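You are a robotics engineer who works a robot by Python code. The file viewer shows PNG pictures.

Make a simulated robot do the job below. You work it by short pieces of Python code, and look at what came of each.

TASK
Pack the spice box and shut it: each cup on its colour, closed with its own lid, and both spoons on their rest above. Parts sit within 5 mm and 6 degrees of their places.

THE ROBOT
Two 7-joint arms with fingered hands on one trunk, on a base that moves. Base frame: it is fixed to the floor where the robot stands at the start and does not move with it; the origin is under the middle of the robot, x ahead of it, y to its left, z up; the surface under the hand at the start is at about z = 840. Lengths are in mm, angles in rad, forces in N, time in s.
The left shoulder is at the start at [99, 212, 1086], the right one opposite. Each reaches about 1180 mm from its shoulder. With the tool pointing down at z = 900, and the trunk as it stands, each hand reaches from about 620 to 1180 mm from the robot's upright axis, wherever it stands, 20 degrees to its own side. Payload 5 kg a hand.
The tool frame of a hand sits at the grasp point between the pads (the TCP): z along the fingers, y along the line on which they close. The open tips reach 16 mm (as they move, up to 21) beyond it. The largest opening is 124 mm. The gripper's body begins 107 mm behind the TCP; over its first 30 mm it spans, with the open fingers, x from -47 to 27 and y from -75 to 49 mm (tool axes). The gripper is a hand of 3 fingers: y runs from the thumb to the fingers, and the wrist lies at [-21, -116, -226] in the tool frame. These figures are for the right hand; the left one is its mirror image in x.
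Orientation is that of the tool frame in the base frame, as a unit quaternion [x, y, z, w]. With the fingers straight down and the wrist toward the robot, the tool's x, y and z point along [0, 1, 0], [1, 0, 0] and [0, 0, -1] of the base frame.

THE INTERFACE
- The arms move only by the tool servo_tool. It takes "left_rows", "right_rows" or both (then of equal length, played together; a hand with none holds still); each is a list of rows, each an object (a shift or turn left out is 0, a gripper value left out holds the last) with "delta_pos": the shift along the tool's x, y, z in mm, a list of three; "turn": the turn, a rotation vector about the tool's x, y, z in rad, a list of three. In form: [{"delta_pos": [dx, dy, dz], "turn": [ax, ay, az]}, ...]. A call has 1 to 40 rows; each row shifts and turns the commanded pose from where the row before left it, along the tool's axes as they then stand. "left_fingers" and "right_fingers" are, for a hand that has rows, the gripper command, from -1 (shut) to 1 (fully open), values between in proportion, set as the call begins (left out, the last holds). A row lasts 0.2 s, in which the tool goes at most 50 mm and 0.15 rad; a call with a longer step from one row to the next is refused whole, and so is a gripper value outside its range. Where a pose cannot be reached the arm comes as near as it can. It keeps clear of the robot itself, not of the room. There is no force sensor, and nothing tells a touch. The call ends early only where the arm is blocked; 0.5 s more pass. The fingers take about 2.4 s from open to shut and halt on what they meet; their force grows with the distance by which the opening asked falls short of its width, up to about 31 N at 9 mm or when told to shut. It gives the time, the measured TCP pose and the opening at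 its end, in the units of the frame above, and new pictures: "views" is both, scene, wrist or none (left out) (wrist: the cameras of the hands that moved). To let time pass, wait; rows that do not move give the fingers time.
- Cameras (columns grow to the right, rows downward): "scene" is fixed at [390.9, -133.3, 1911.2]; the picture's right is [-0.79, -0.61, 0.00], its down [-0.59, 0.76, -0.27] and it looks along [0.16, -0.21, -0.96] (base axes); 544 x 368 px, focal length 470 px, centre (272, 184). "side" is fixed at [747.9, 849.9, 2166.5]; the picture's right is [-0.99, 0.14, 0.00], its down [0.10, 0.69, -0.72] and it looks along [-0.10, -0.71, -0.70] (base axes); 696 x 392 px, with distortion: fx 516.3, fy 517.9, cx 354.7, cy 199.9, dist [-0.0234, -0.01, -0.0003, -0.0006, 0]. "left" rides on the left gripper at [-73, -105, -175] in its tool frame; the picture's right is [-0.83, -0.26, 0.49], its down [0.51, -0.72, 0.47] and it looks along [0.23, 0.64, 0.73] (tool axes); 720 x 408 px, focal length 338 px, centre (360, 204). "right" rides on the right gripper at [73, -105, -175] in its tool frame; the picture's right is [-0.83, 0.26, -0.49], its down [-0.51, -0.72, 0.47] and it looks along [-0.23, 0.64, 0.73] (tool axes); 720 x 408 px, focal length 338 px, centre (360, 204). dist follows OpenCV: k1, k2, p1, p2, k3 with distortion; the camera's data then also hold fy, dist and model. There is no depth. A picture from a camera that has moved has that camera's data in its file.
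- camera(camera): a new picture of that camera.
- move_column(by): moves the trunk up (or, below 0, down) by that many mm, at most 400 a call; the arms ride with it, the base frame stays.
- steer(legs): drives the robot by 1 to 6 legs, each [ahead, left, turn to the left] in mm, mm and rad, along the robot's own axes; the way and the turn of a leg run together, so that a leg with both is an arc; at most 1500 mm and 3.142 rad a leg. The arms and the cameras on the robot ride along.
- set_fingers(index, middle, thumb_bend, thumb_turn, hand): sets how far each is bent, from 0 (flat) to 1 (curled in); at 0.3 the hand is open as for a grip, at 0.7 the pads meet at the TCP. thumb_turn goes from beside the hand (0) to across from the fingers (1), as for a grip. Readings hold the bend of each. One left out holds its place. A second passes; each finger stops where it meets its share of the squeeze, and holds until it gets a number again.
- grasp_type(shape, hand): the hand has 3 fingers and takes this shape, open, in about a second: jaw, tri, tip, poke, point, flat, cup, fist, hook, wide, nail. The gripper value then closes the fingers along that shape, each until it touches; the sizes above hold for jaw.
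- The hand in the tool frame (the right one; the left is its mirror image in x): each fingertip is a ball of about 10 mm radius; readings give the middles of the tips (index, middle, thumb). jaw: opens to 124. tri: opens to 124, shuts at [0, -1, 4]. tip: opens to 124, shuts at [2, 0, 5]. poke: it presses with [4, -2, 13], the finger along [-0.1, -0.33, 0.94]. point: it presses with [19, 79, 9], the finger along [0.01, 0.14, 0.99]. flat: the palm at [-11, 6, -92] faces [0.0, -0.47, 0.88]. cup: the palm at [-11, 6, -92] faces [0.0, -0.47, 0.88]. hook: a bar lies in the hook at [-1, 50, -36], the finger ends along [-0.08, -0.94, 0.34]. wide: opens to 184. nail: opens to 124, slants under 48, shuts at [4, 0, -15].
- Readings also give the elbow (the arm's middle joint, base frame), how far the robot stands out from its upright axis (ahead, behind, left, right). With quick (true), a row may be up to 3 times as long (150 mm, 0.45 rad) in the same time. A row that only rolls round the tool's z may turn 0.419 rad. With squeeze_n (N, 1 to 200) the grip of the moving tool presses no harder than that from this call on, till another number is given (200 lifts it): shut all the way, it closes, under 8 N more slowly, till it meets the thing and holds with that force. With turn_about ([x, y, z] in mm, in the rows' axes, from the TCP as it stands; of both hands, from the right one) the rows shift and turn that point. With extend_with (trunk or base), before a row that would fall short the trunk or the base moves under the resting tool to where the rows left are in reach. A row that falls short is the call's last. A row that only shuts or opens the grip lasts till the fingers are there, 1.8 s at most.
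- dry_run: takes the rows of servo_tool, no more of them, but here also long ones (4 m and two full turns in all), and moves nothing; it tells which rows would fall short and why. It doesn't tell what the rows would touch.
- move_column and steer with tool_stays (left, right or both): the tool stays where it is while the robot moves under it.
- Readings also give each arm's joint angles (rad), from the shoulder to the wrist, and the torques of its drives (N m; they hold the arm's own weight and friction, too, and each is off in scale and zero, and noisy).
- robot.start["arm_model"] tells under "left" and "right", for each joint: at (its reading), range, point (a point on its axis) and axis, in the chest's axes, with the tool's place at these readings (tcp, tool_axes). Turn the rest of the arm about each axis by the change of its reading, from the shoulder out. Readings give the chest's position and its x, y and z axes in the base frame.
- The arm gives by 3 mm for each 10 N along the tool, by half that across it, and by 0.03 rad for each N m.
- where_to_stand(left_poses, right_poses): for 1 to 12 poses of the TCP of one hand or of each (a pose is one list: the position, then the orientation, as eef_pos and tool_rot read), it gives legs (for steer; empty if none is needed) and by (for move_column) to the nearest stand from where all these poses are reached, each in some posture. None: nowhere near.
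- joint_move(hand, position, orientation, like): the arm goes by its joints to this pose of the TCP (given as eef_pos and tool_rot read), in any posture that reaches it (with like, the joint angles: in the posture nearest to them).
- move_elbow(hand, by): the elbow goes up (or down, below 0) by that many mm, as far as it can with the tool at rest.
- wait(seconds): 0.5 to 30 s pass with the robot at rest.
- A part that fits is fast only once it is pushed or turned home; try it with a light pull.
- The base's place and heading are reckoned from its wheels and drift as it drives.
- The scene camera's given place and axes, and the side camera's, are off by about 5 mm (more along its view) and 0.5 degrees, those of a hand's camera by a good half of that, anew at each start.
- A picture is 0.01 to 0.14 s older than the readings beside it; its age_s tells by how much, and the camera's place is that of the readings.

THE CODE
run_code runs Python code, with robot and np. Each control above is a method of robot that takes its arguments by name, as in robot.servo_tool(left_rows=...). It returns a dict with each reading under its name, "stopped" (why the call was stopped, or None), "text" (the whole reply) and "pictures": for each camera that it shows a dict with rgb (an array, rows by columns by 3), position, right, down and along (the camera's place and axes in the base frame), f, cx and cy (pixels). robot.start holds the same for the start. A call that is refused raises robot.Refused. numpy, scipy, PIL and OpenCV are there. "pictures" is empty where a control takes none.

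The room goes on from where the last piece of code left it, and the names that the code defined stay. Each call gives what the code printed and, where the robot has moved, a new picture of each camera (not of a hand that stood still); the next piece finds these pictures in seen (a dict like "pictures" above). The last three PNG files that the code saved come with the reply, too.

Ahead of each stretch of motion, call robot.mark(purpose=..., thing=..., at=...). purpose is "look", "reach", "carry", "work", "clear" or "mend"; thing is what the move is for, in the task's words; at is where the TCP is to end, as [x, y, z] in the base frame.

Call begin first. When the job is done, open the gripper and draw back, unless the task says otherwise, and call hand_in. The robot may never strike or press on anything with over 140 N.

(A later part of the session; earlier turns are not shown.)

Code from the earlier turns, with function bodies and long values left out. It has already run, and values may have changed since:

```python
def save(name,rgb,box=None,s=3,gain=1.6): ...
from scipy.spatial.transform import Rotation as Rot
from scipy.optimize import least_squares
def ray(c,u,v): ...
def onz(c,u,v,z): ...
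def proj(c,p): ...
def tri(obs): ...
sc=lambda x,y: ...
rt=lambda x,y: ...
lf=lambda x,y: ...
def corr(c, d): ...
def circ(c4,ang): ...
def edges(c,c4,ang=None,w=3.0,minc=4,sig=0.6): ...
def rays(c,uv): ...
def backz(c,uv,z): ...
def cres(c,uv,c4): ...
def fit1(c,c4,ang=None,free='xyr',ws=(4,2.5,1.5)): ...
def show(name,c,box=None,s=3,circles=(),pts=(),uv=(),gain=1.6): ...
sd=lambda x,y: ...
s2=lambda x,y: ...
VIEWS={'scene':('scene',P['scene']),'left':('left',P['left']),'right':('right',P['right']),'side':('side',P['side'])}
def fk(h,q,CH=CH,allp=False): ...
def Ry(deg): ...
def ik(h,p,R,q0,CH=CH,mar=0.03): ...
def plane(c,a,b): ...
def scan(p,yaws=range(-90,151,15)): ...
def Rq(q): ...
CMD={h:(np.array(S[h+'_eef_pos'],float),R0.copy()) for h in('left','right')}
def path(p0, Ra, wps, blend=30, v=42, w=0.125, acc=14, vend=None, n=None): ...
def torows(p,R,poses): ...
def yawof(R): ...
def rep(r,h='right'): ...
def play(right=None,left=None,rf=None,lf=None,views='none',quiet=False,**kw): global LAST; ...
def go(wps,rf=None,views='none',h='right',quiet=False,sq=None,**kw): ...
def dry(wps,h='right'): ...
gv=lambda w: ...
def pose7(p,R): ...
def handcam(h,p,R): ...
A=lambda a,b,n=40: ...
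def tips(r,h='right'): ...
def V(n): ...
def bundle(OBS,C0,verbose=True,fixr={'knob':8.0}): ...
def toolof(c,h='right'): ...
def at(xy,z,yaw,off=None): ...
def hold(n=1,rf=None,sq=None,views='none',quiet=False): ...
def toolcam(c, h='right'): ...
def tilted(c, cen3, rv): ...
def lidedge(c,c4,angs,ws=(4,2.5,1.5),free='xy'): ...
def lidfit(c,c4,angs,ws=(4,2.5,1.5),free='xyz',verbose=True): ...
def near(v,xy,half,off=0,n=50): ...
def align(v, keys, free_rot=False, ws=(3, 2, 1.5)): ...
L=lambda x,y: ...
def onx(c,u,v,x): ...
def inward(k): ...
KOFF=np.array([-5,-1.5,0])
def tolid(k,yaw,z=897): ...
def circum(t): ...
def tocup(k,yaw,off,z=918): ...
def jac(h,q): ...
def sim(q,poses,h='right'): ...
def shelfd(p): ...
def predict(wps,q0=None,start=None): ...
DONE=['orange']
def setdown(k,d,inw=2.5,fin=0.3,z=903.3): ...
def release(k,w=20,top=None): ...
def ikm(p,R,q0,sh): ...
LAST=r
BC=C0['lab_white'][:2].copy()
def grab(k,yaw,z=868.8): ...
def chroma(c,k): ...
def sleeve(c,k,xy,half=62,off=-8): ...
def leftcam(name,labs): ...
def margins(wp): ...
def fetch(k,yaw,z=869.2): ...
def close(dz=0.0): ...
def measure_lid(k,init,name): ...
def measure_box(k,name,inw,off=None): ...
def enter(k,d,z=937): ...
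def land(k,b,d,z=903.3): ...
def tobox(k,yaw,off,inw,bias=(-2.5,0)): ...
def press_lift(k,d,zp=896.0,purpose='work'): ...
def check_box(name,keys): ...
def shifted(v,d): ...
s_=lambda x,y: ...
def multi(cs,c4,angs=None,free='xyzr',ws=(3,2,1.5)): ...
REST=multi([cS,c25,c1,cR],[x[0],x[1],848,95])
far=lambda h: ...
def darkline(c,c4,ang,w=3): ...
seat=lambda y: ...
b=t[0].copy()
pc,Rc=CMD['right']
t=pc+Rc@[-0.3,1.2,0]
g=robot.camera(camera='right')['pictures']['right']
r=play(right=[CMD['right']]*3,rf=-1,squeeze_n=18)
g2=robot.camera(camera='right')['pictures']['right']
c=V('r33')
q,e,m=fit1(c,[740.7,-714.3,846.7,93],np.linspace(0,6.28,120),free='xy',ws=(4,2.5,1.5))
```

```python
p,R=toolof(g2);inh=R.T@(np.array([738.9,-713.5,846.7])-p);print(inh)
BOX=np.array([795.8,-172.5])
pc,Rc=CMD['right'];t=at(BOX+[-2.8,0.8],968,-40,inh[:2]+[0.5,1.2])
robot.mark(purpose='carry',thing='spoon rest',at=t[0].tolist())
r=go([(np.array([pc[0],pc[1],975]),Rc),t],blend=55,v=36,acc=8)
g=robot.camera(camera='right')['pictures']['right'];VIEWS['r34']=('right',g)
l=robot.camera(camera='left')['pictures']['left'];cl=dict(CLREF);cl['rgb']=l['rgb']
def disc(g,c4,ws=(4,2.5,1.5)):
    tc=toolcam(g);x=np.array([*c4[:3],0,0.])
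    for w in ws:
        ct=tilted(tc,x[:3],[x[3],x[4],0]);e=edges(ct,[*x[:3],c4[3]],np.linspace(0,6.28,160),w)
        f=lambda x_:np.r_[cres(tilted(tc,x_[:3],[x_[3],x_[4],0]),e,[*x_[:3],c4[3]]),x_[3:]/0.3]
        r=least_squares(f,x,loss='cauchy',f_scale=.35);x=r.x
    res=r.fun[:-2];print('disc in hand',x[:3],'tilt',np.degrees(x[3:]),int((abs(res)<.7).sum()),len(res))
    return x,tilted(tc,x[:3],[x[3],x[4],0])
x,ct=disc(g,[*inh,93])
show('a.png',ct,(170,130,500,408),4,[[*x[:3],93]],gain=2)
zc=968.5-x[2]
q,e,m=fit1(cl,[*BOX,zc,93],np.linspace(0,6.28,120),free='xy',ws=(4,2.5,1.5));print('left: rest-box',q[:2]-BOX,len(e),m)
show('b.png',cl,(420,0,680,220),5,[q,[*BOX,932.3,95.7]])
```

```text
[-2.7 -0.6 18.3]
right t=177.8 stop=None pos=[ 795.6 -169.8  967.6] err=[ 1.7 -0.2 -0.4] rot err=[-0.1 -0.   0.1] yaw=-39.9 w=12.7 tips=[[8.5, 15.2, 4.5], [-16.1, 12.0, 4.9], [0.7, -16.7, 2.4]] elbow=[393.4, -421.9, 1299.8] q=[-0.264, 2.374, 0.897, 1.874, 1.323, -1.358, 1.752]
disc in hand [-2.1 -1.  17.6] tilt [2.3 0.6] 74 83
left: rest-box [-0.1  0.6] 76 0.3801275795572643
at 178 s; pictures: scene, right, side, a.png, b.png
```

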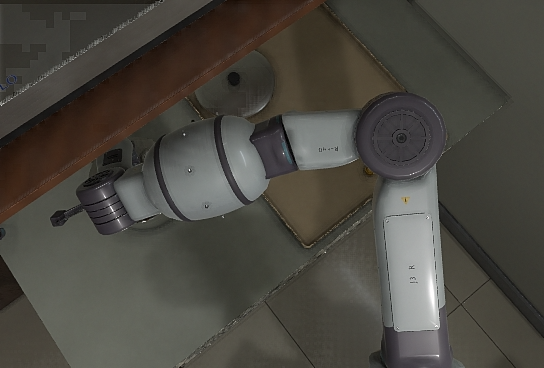

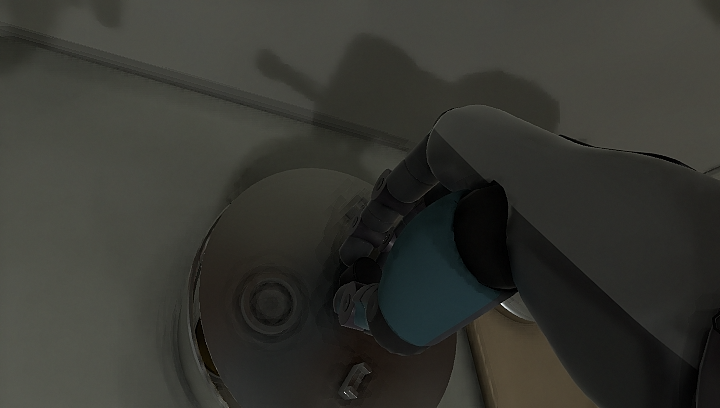

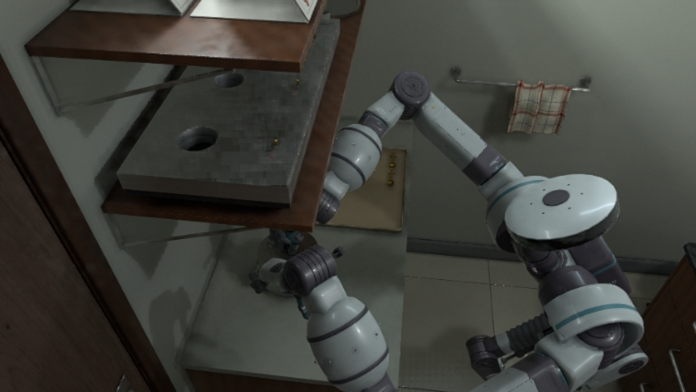

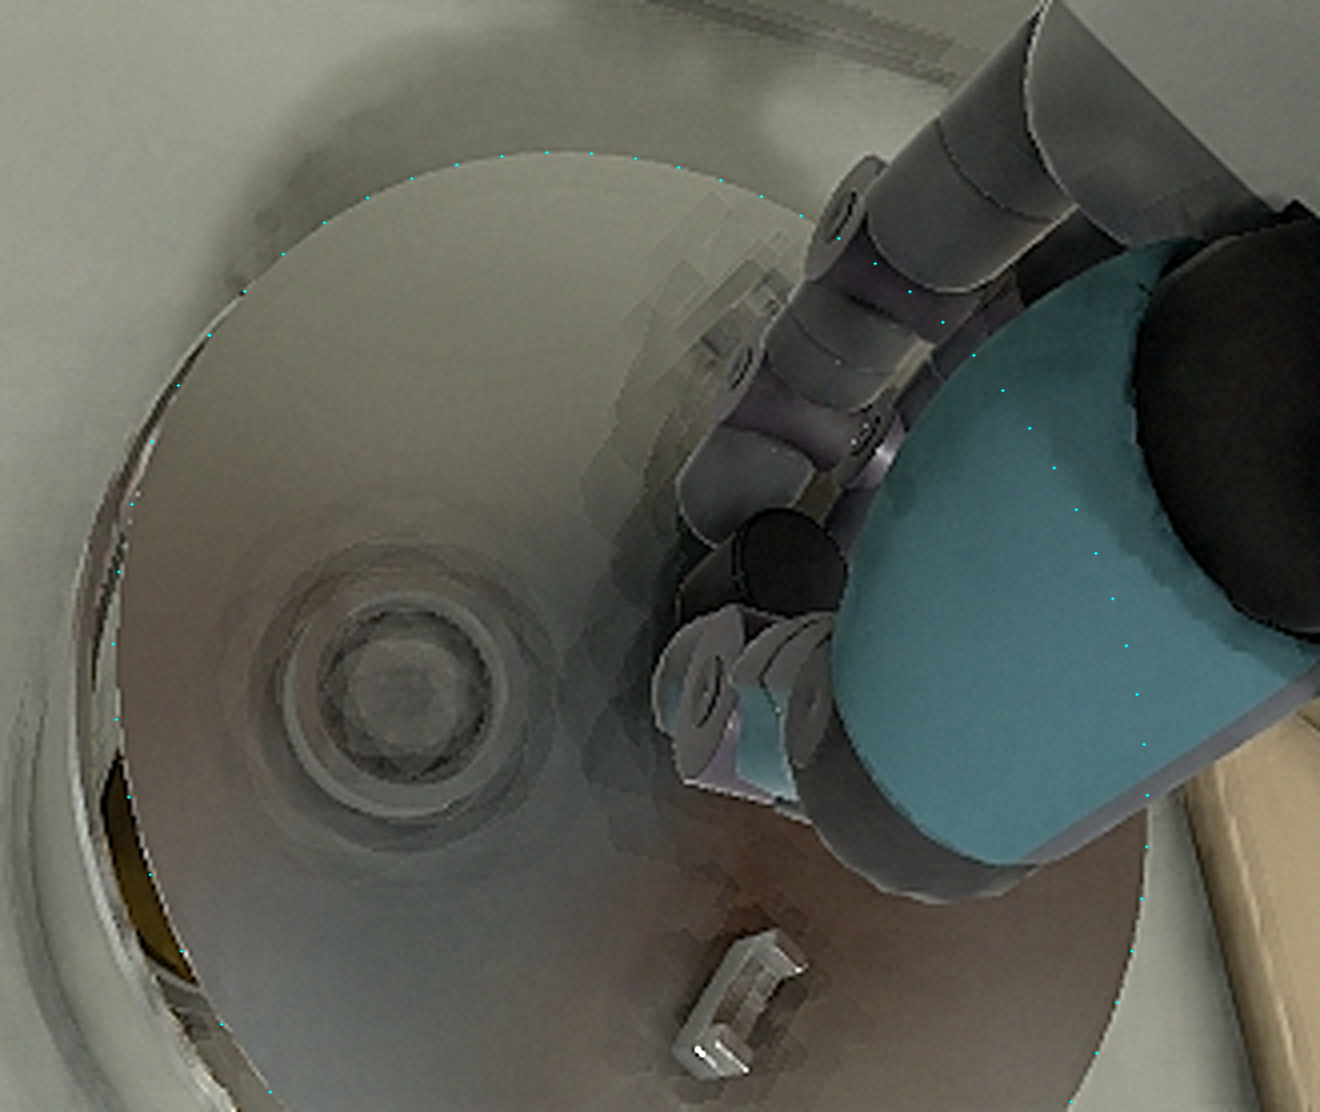

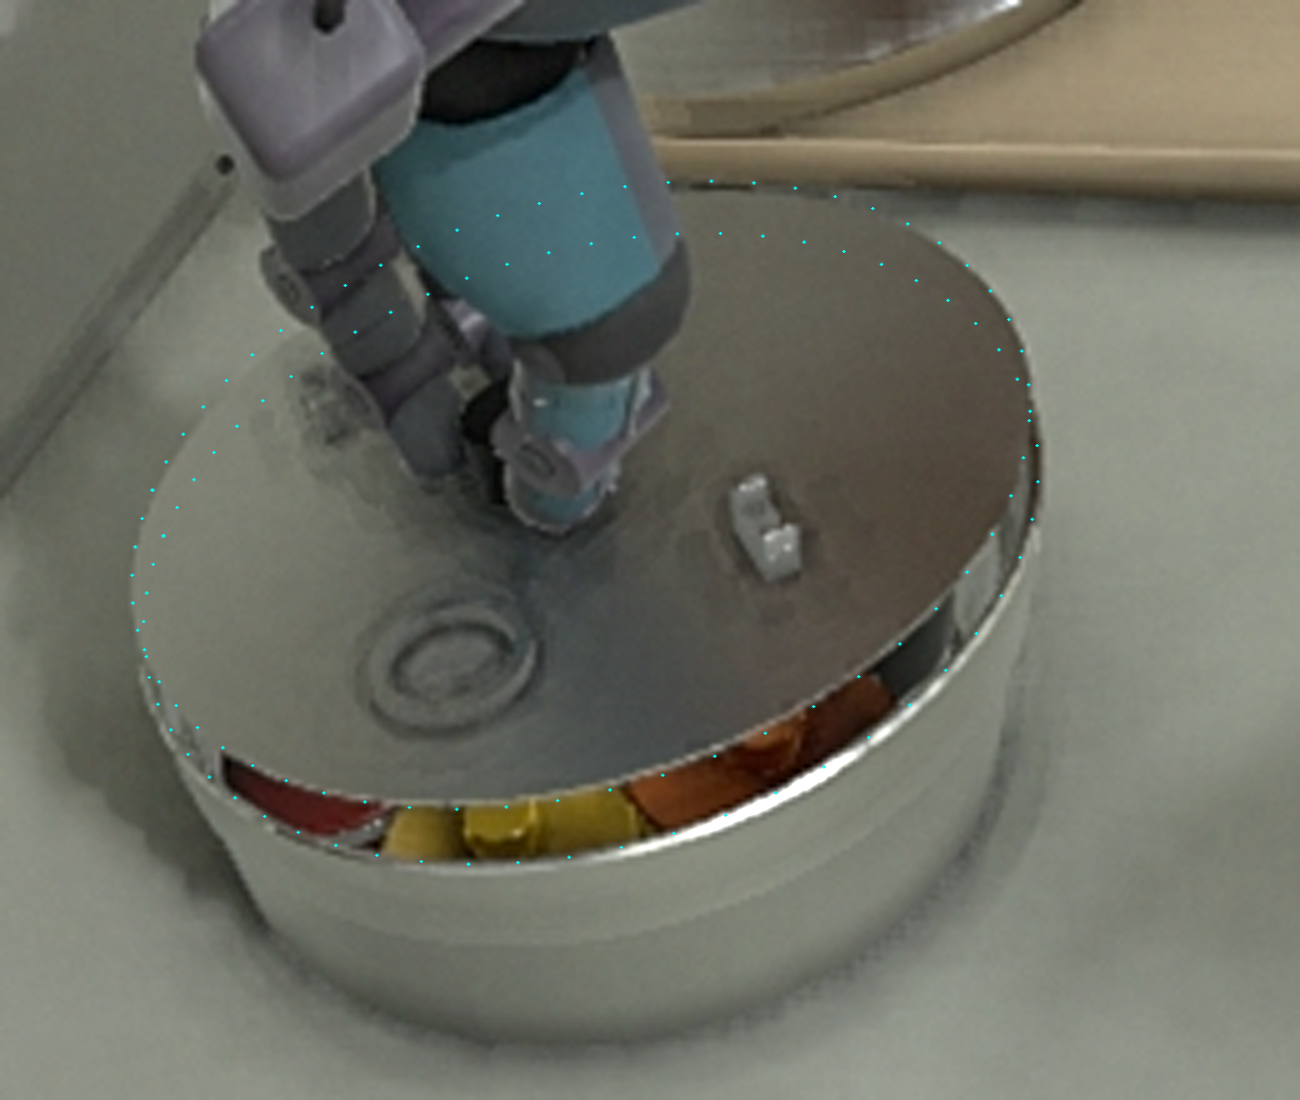

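```python
p,R=toolof(g);rvw=R@[x[3],x[4],0]
c3=np.array([*BOX,zc])
for w in(4,2.5,1.5):
    ct=tilted(cl,c3,rvw);e=edges(ct,[*c3,93],np.linspace(0,6.28,160),w)
    rr=least_squares(lambda y:cres(tilted(cl,y,rvw),e,[*y,93]),c3,loss='cauchy',f_scale=.35);c3=rr.x
print('left: centre',c3,c3[:2]-BOX,int((abs(rr.fun)<.7).sum()),len(e))
rr=least_squares(lambda y:cres(tilted(cl,np.r_[y,zc],rvw),e,[*y,zc,93]),c3[:2],loss='cauchy',f_scale=.35);print('fixed z',zc,rr.x-BOX)
q,e,m=fit1(cl,[*BOX,932.3,96.2],near(cl,BOX,80),free='xy',ws=(2,1.5));print('rim in left',q[:2]-BOX,len(e),m)
c=V('r34');pw=p+R@x[:3]
q,e,m=fit1(c,[*(BOX+[-2.6,1.2]),932.3,96.2],near(c,BOX,50,off=-35),free='xy',ws=(2,1.5));print('right: rim',q[:2]-BOX,len(e),m,'rest',pw[:2]-BOX,pw[2])
show('a.png',c,(170,200,300,408),6,[q],uv=e,gain=2)
```

```text
left: centre [ 794.7 -169.1  952.5] [-1.1  3.4] 116 129
fixed z 950.8719707004662 [-0.8  2.3]
rim in left [ 0.1 -0.9] 42 0.22091748833827937
right: rim [-3.1  0.3] 30 0.1720703488506423 rest [-3.6  1.4] 949.7066702982627
at 178 s; pictures: a.png
```

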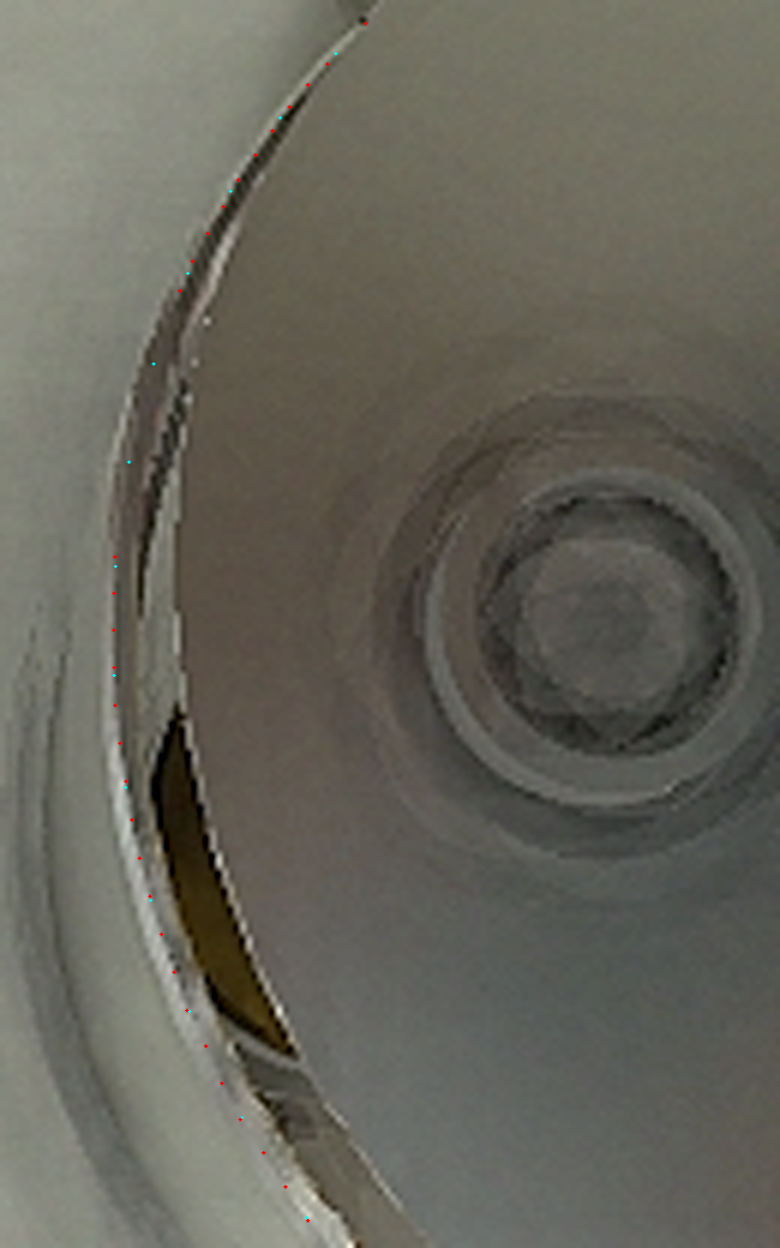

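```python
cl=dict(CLREF);cl['rgb']=robot.camera(camera='left')['pictures']['left']['rgb']
pr=robot.camera(camera='right')['pictures']['right']
show('a.png',cl,s=2,gain=1.3,circles=[[*BOX,932.3,96.5]])
show('b.png',pr,s=2,gain=1.3)
ps=robot.camera(camera='side')['pictures']['side'];show('c.png',ps,s=2,gain=1.2)
print(KOFF, BOX)
```

```text
[-5.  -1.5  0. ] [ 795.8 -172.5]
at 178 s; pictures: a.png, b.png, c.png
```

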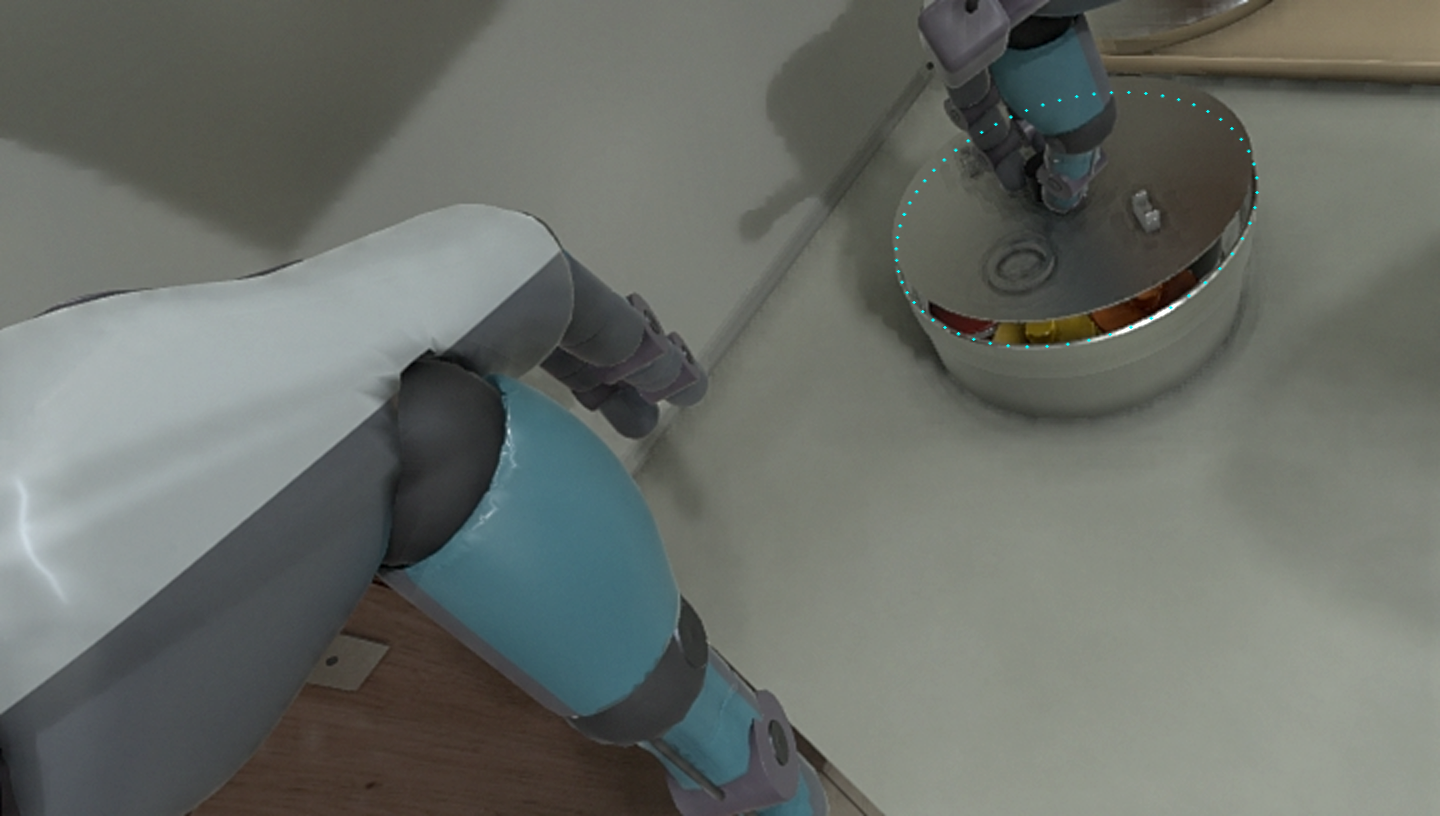

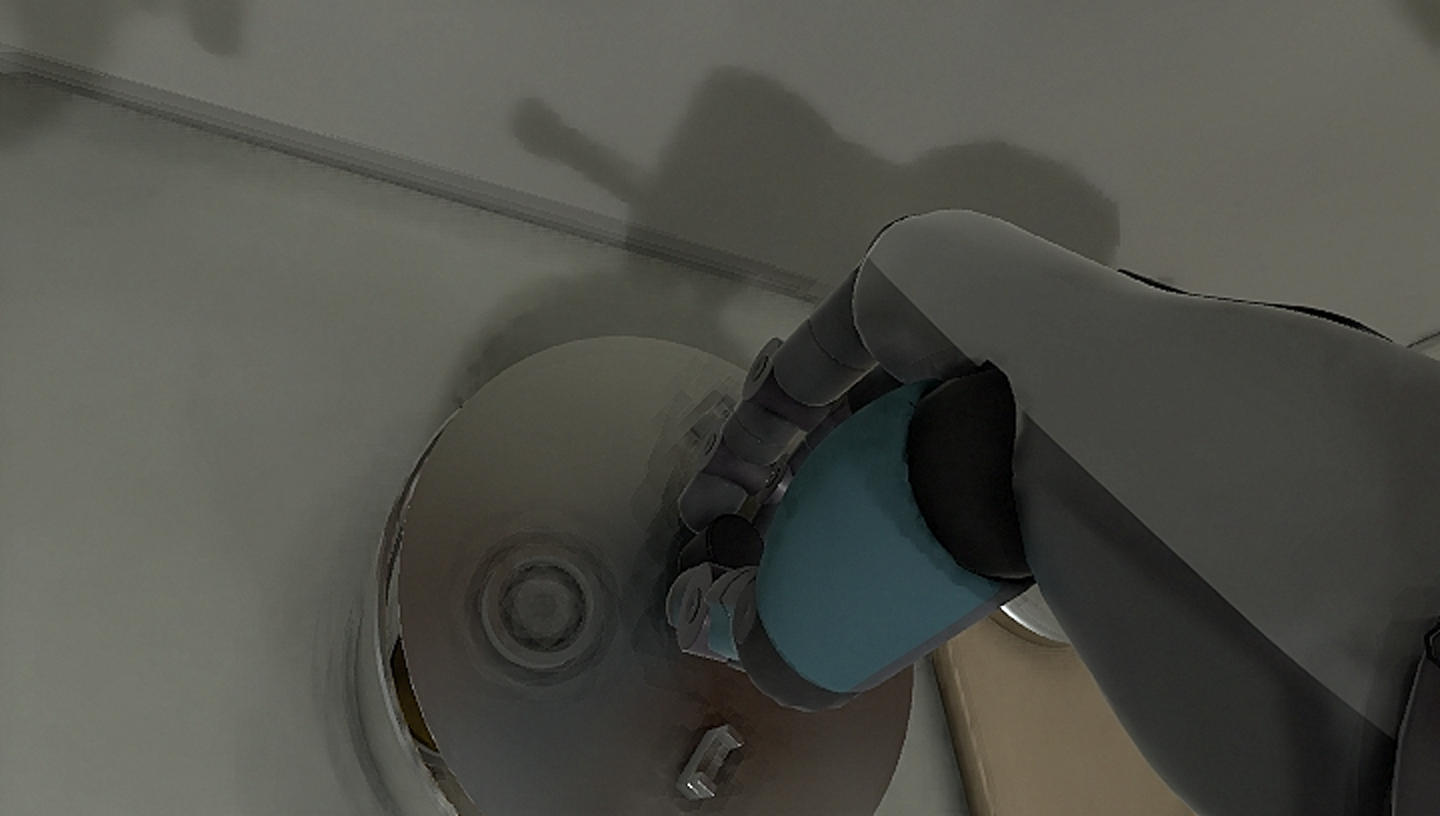

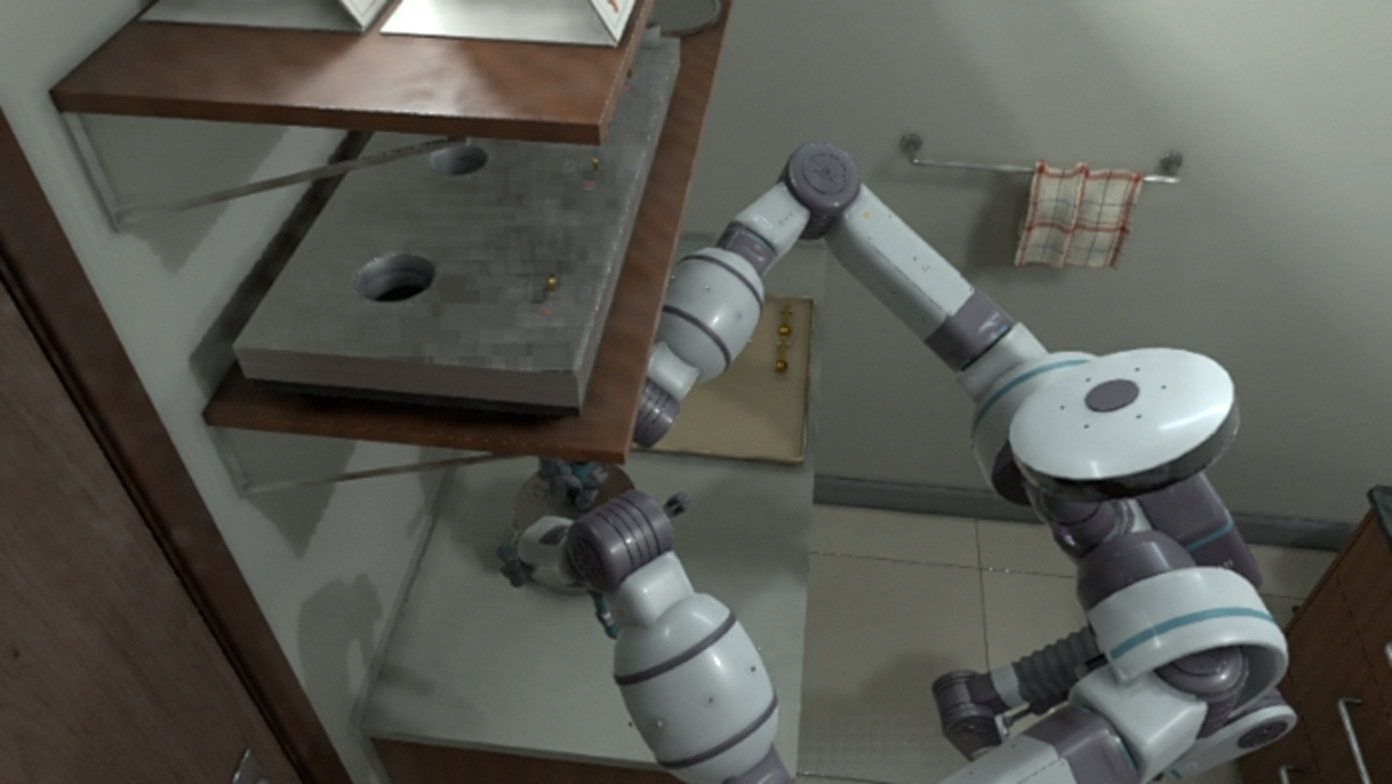

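```python
XR,_=disc(pr,[*x[:3],93])
Q=Rot.from_rotvec([XR[3],XR[4],0]).as_matrix()
p,R=CMD['right']
cen=p+R@XR[:3];print(cen)
RL=Ry(-40)@Q.T
cxy=cen[:2]+[0.7,-2.0]
def restpose(cxy,z): return (np.array([cxy[0],cxy[1],z])-RL@XR[:3],RL)
wp=[restpose(cxy,941),restpose(cxy,935)]
print(wp[-1][0])
robot.mark(purpose='carry',thing='spoon rest',at=list(restpose(cxy,904)[0]))
r=go(wp,v=8,acc=4,views='wrist',blend=3)
pr=r['pictures']['right']
cl=dict(CLREF);cl['rgb']=robot.camera(camera='left')['pictures']['left']['rgb']
show('a.png',cl,(430,20,650,220),s=5,gain=1.4)
show('b.png',pr,(150,130,500,408),s=4,gain=1.5)
disc(pr,[*XR[:3],93])
```

```text
disc in hand [-2.1 -0.9 17.7] tilt [2.3 0.5] 75 84
[ 791.9 -170.7  950.3]
[ 794.2 -171.   952.7]
right t=178.9 stop=None pos=[ 797.  -172.5  952.9] err=[ 2.8 -1.5  0.2] rot err=[-0.2 -0.2 -0. ] yaw=-40.0 w=12.7 tips=[[8.5, 15.2, 4.5], [-16.1, 12.0, 4.9], [0.7, -16.7, 2.4]] elbow=[399.2, -421.3, 1296.6] q=[-0.274, 2.382, 0.873, 1.899, 1.26, -1.356, 1.799]
disc in hand [-2.5 -0.9 17.7] tilt [2.2 0.6] 74 80
at 179 s; pictures: scene, right, side, a.png, b.png
```

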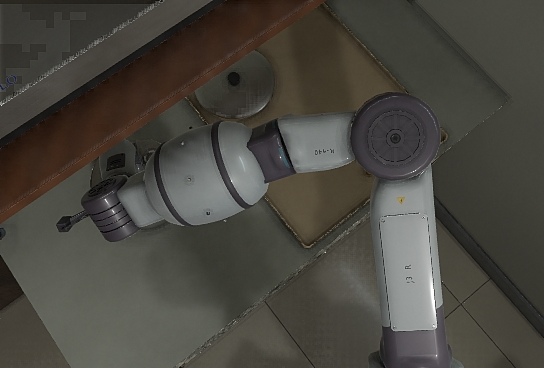

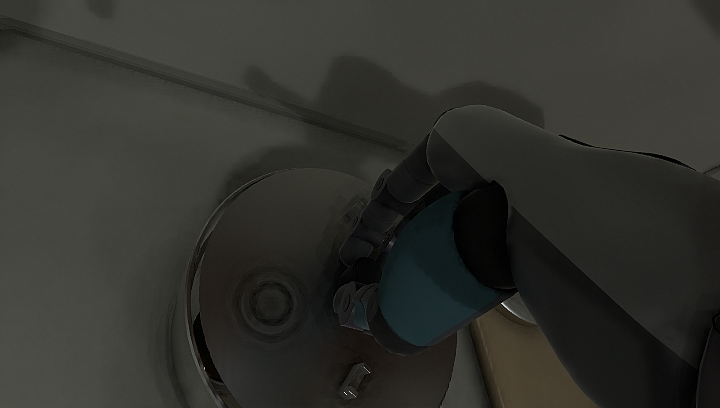

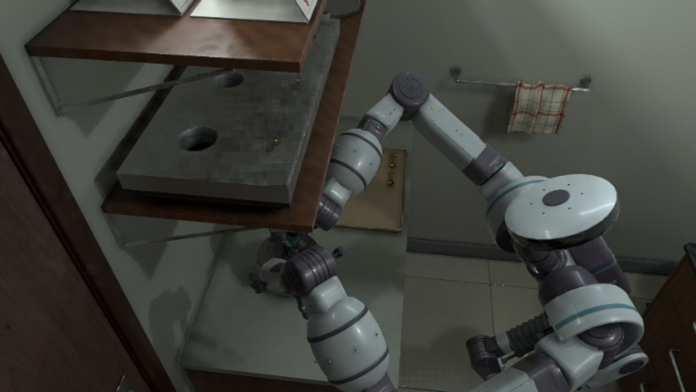

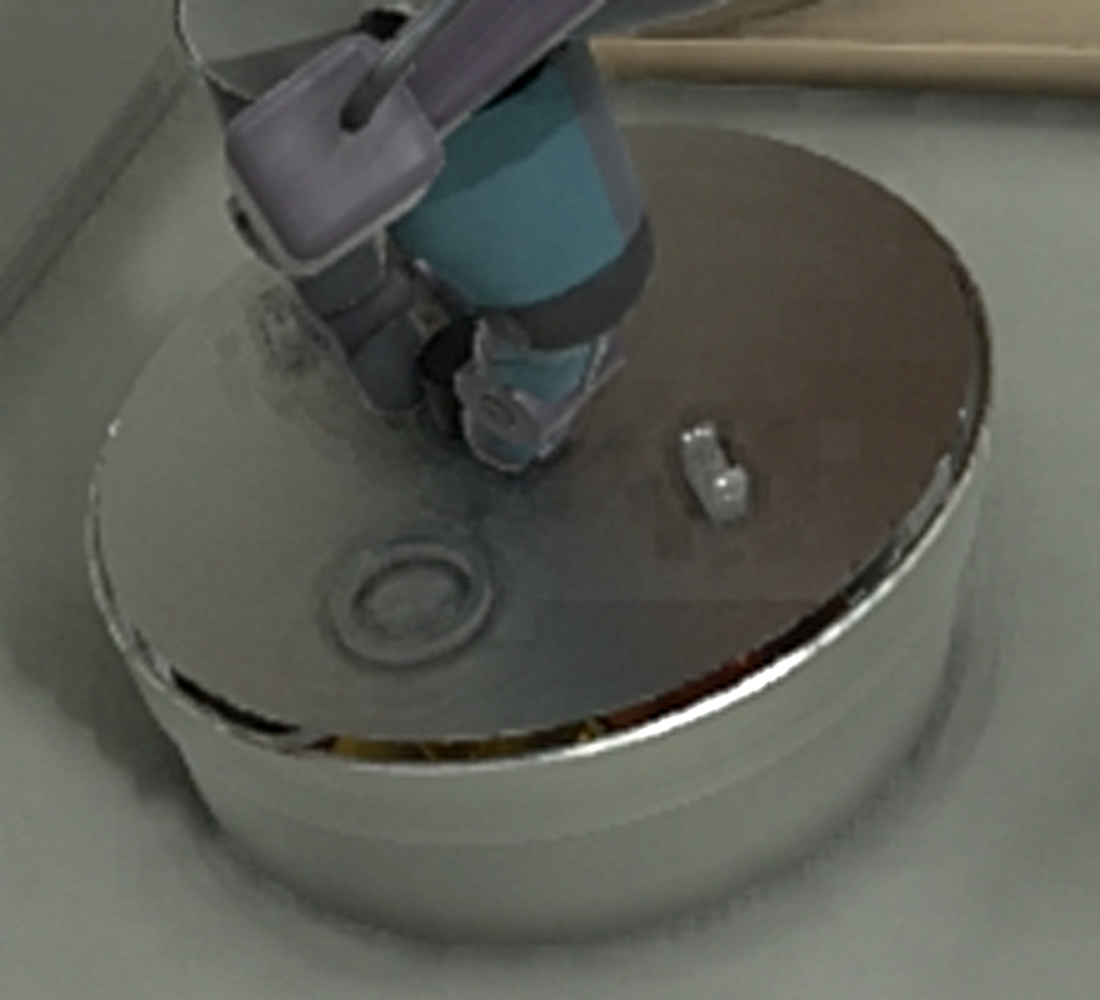

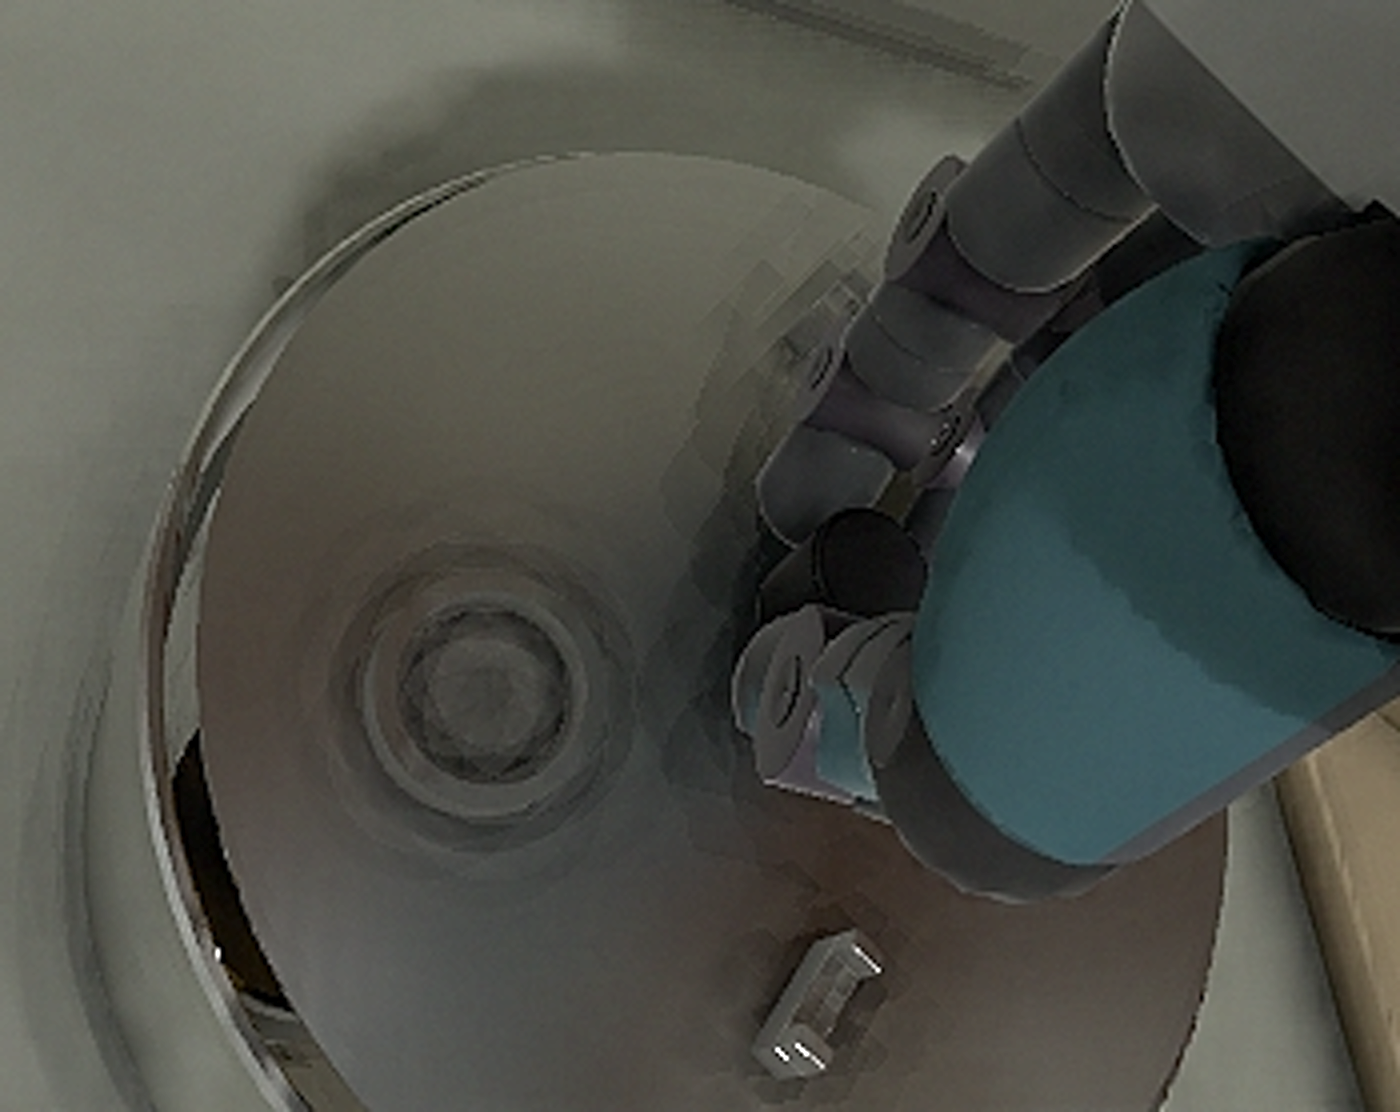

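```python
q,e,m=fit1(cl,[*BOX,935.5,93],np.linspace(0,6.28,150),free='xy',ws=(2,1.5,1.2));print(q[:2]-BOX,len(e),m)
q2,e2,m2=fit1(cl,q,np.linspace(0,6.28,150),free='xyz',ws=(1.5,1.2));print(q2[:2]-BOX,q2[2],len(e2),m2)
show('a.png',cl,(430,20,650,220),s=6,gain=1.4,circles=[q2,[*BOX,932.3,96.5]],uv=e2)
VIEWS['rr1']=('right',pr);c=V('rr1')
pt,Rt=toolof(pr);xr,_=disc(pr,[*XR[:3],93]);cc=pt+Rt@xr[:3];print('plate',cc)
qb,eb,mb=fit1(c,[*BOX,932.3,96.5],near(c,BOX,75,off=-35),free='xy',ws=(3,2,1.5));print('rim',qb,len(eb),mb,'plate-rim',cc[:2]-qb[:2])
show('b.png',c,(150,130,500,408),s=4,gain=1.5,circles=[qb,[*cc,93]],uv=eb);
```

```text
[ 0.5 -1. ] 96 0.4630114862947778
[-0.2  0.8] 938.2336917618561 101 0.18308958697902578
disc in hand [-2.5 -0.9 17.7] tilt [2.2 0.6] 74 80
plate [ 794.1 -173.5  935.2]
rim [ 793.3 -171.6  932.3   96.5] 31 0.1859246210234507 plate-rim [ 0.8 -1.9]
at 179 s; pictures: a.png, b.png
```

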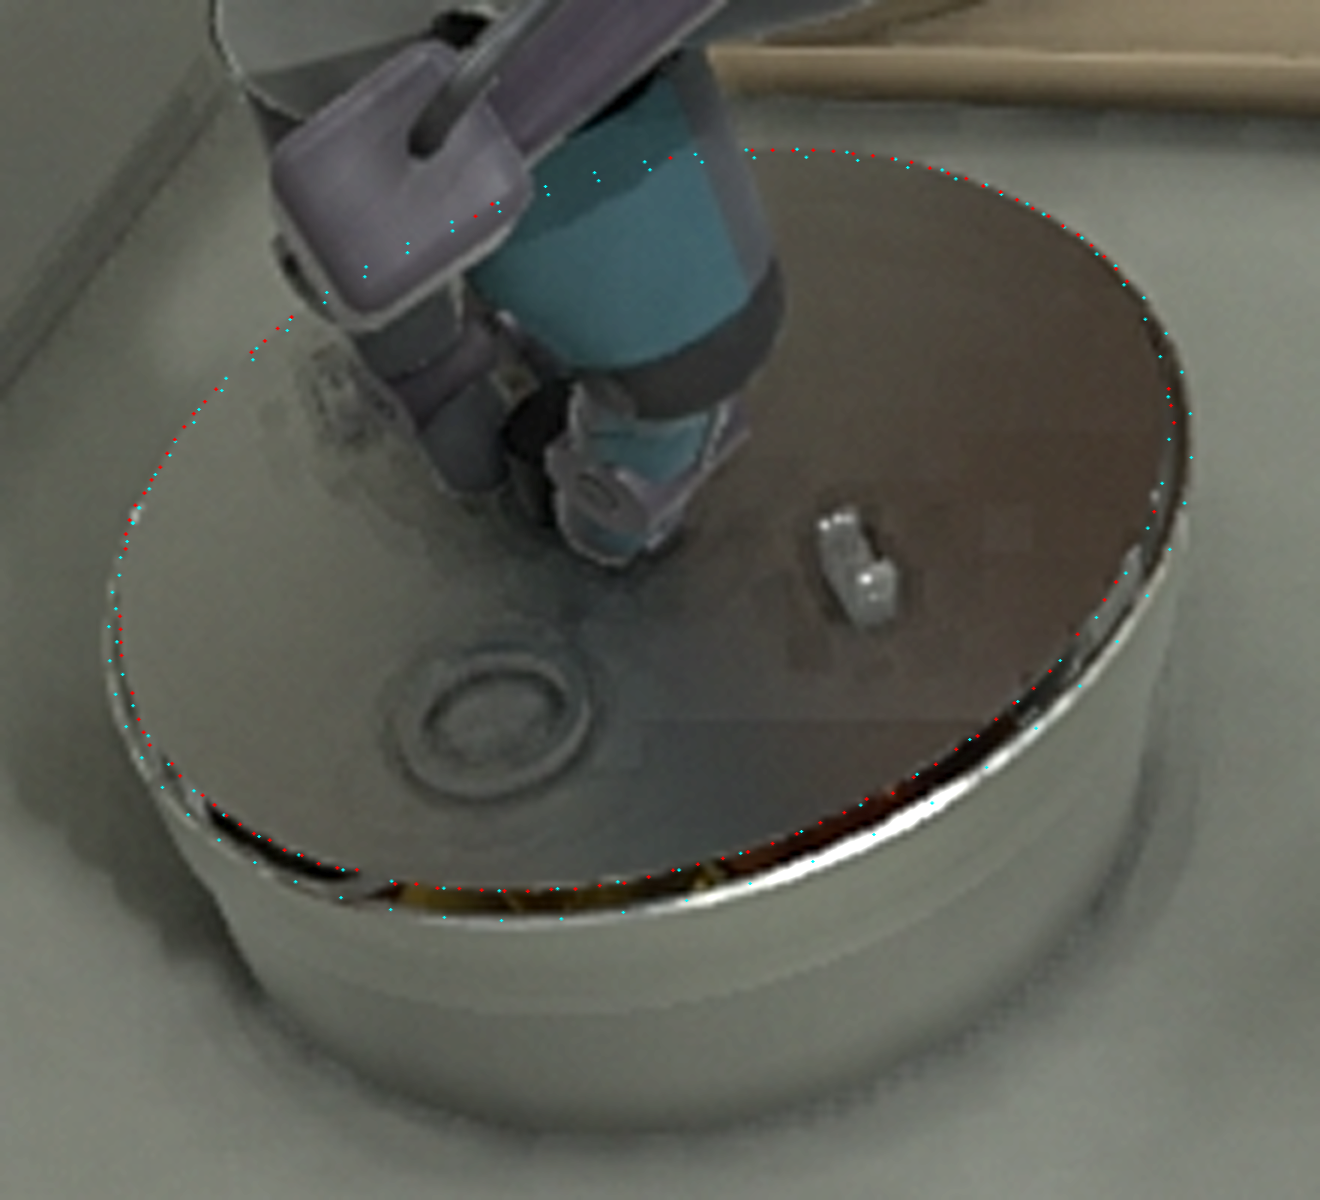

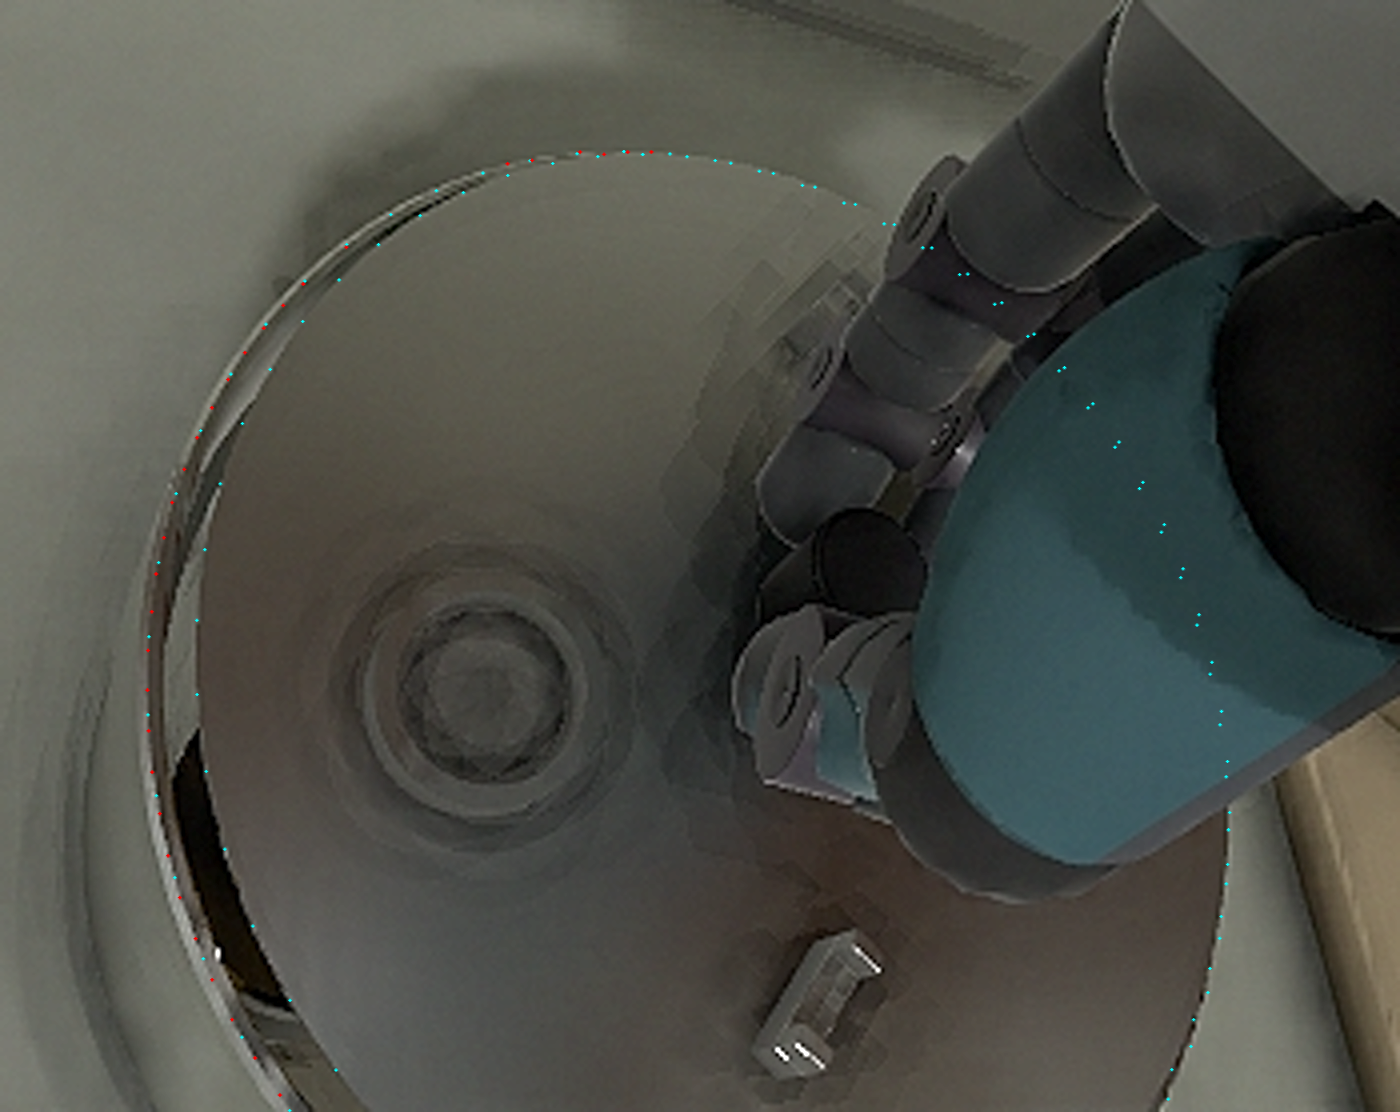

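```python
cxy2=cxy+[-0.4,0.5]
tq0=np.array(LAST['right_joint torques'])
r=go([restpose(cxy2,930),restpose(cxy2,904)],v=7,acc=3,vend=1.5,views='wrist',blend=2)
print(np.array(r['right_joint torques'])-tq0)
pr=r['pictures']['right']
cl=dict(CLREF);cl['rgb']=robot.camera(camera='left')['pictures']['left']['rgb']
show('a.png',cl,(430,20,650,220),s=5,gain=1.4,circles=[[*BOX,905,93]])
show('b.png',pr,(120,100,500,408),s=3.5,gain=1.5)
disc(pr,[*XR[:3],93]);
```

```text
right t=180.5 stop=None pos=[ 794.3 -171.7  922.8] err=[ 0.5 -1.2  1.1] rot err=[-0.1 -0.3 -0. ] yaw=-40.0 w=12.6 tips=[[9.4, 14.7, 5.3], [-16.1, 11.1, 3.9], [0.6, -17.3, 3.2]] elbow=[405.9, -418.9, 1287.9] q=[-0.307, 2.386, 0.853, 1.913, 1.222, -1.332, 1.843]
[-4.3 -2.8 -3.   0.7  0.5 -0.7 -0.2]
disc in hand [-1.8 -0.  14.7] tilt [ 3.3 -0.5] 55 77
at 181 s; pictures: scene, right, side, a.png, b.png
```

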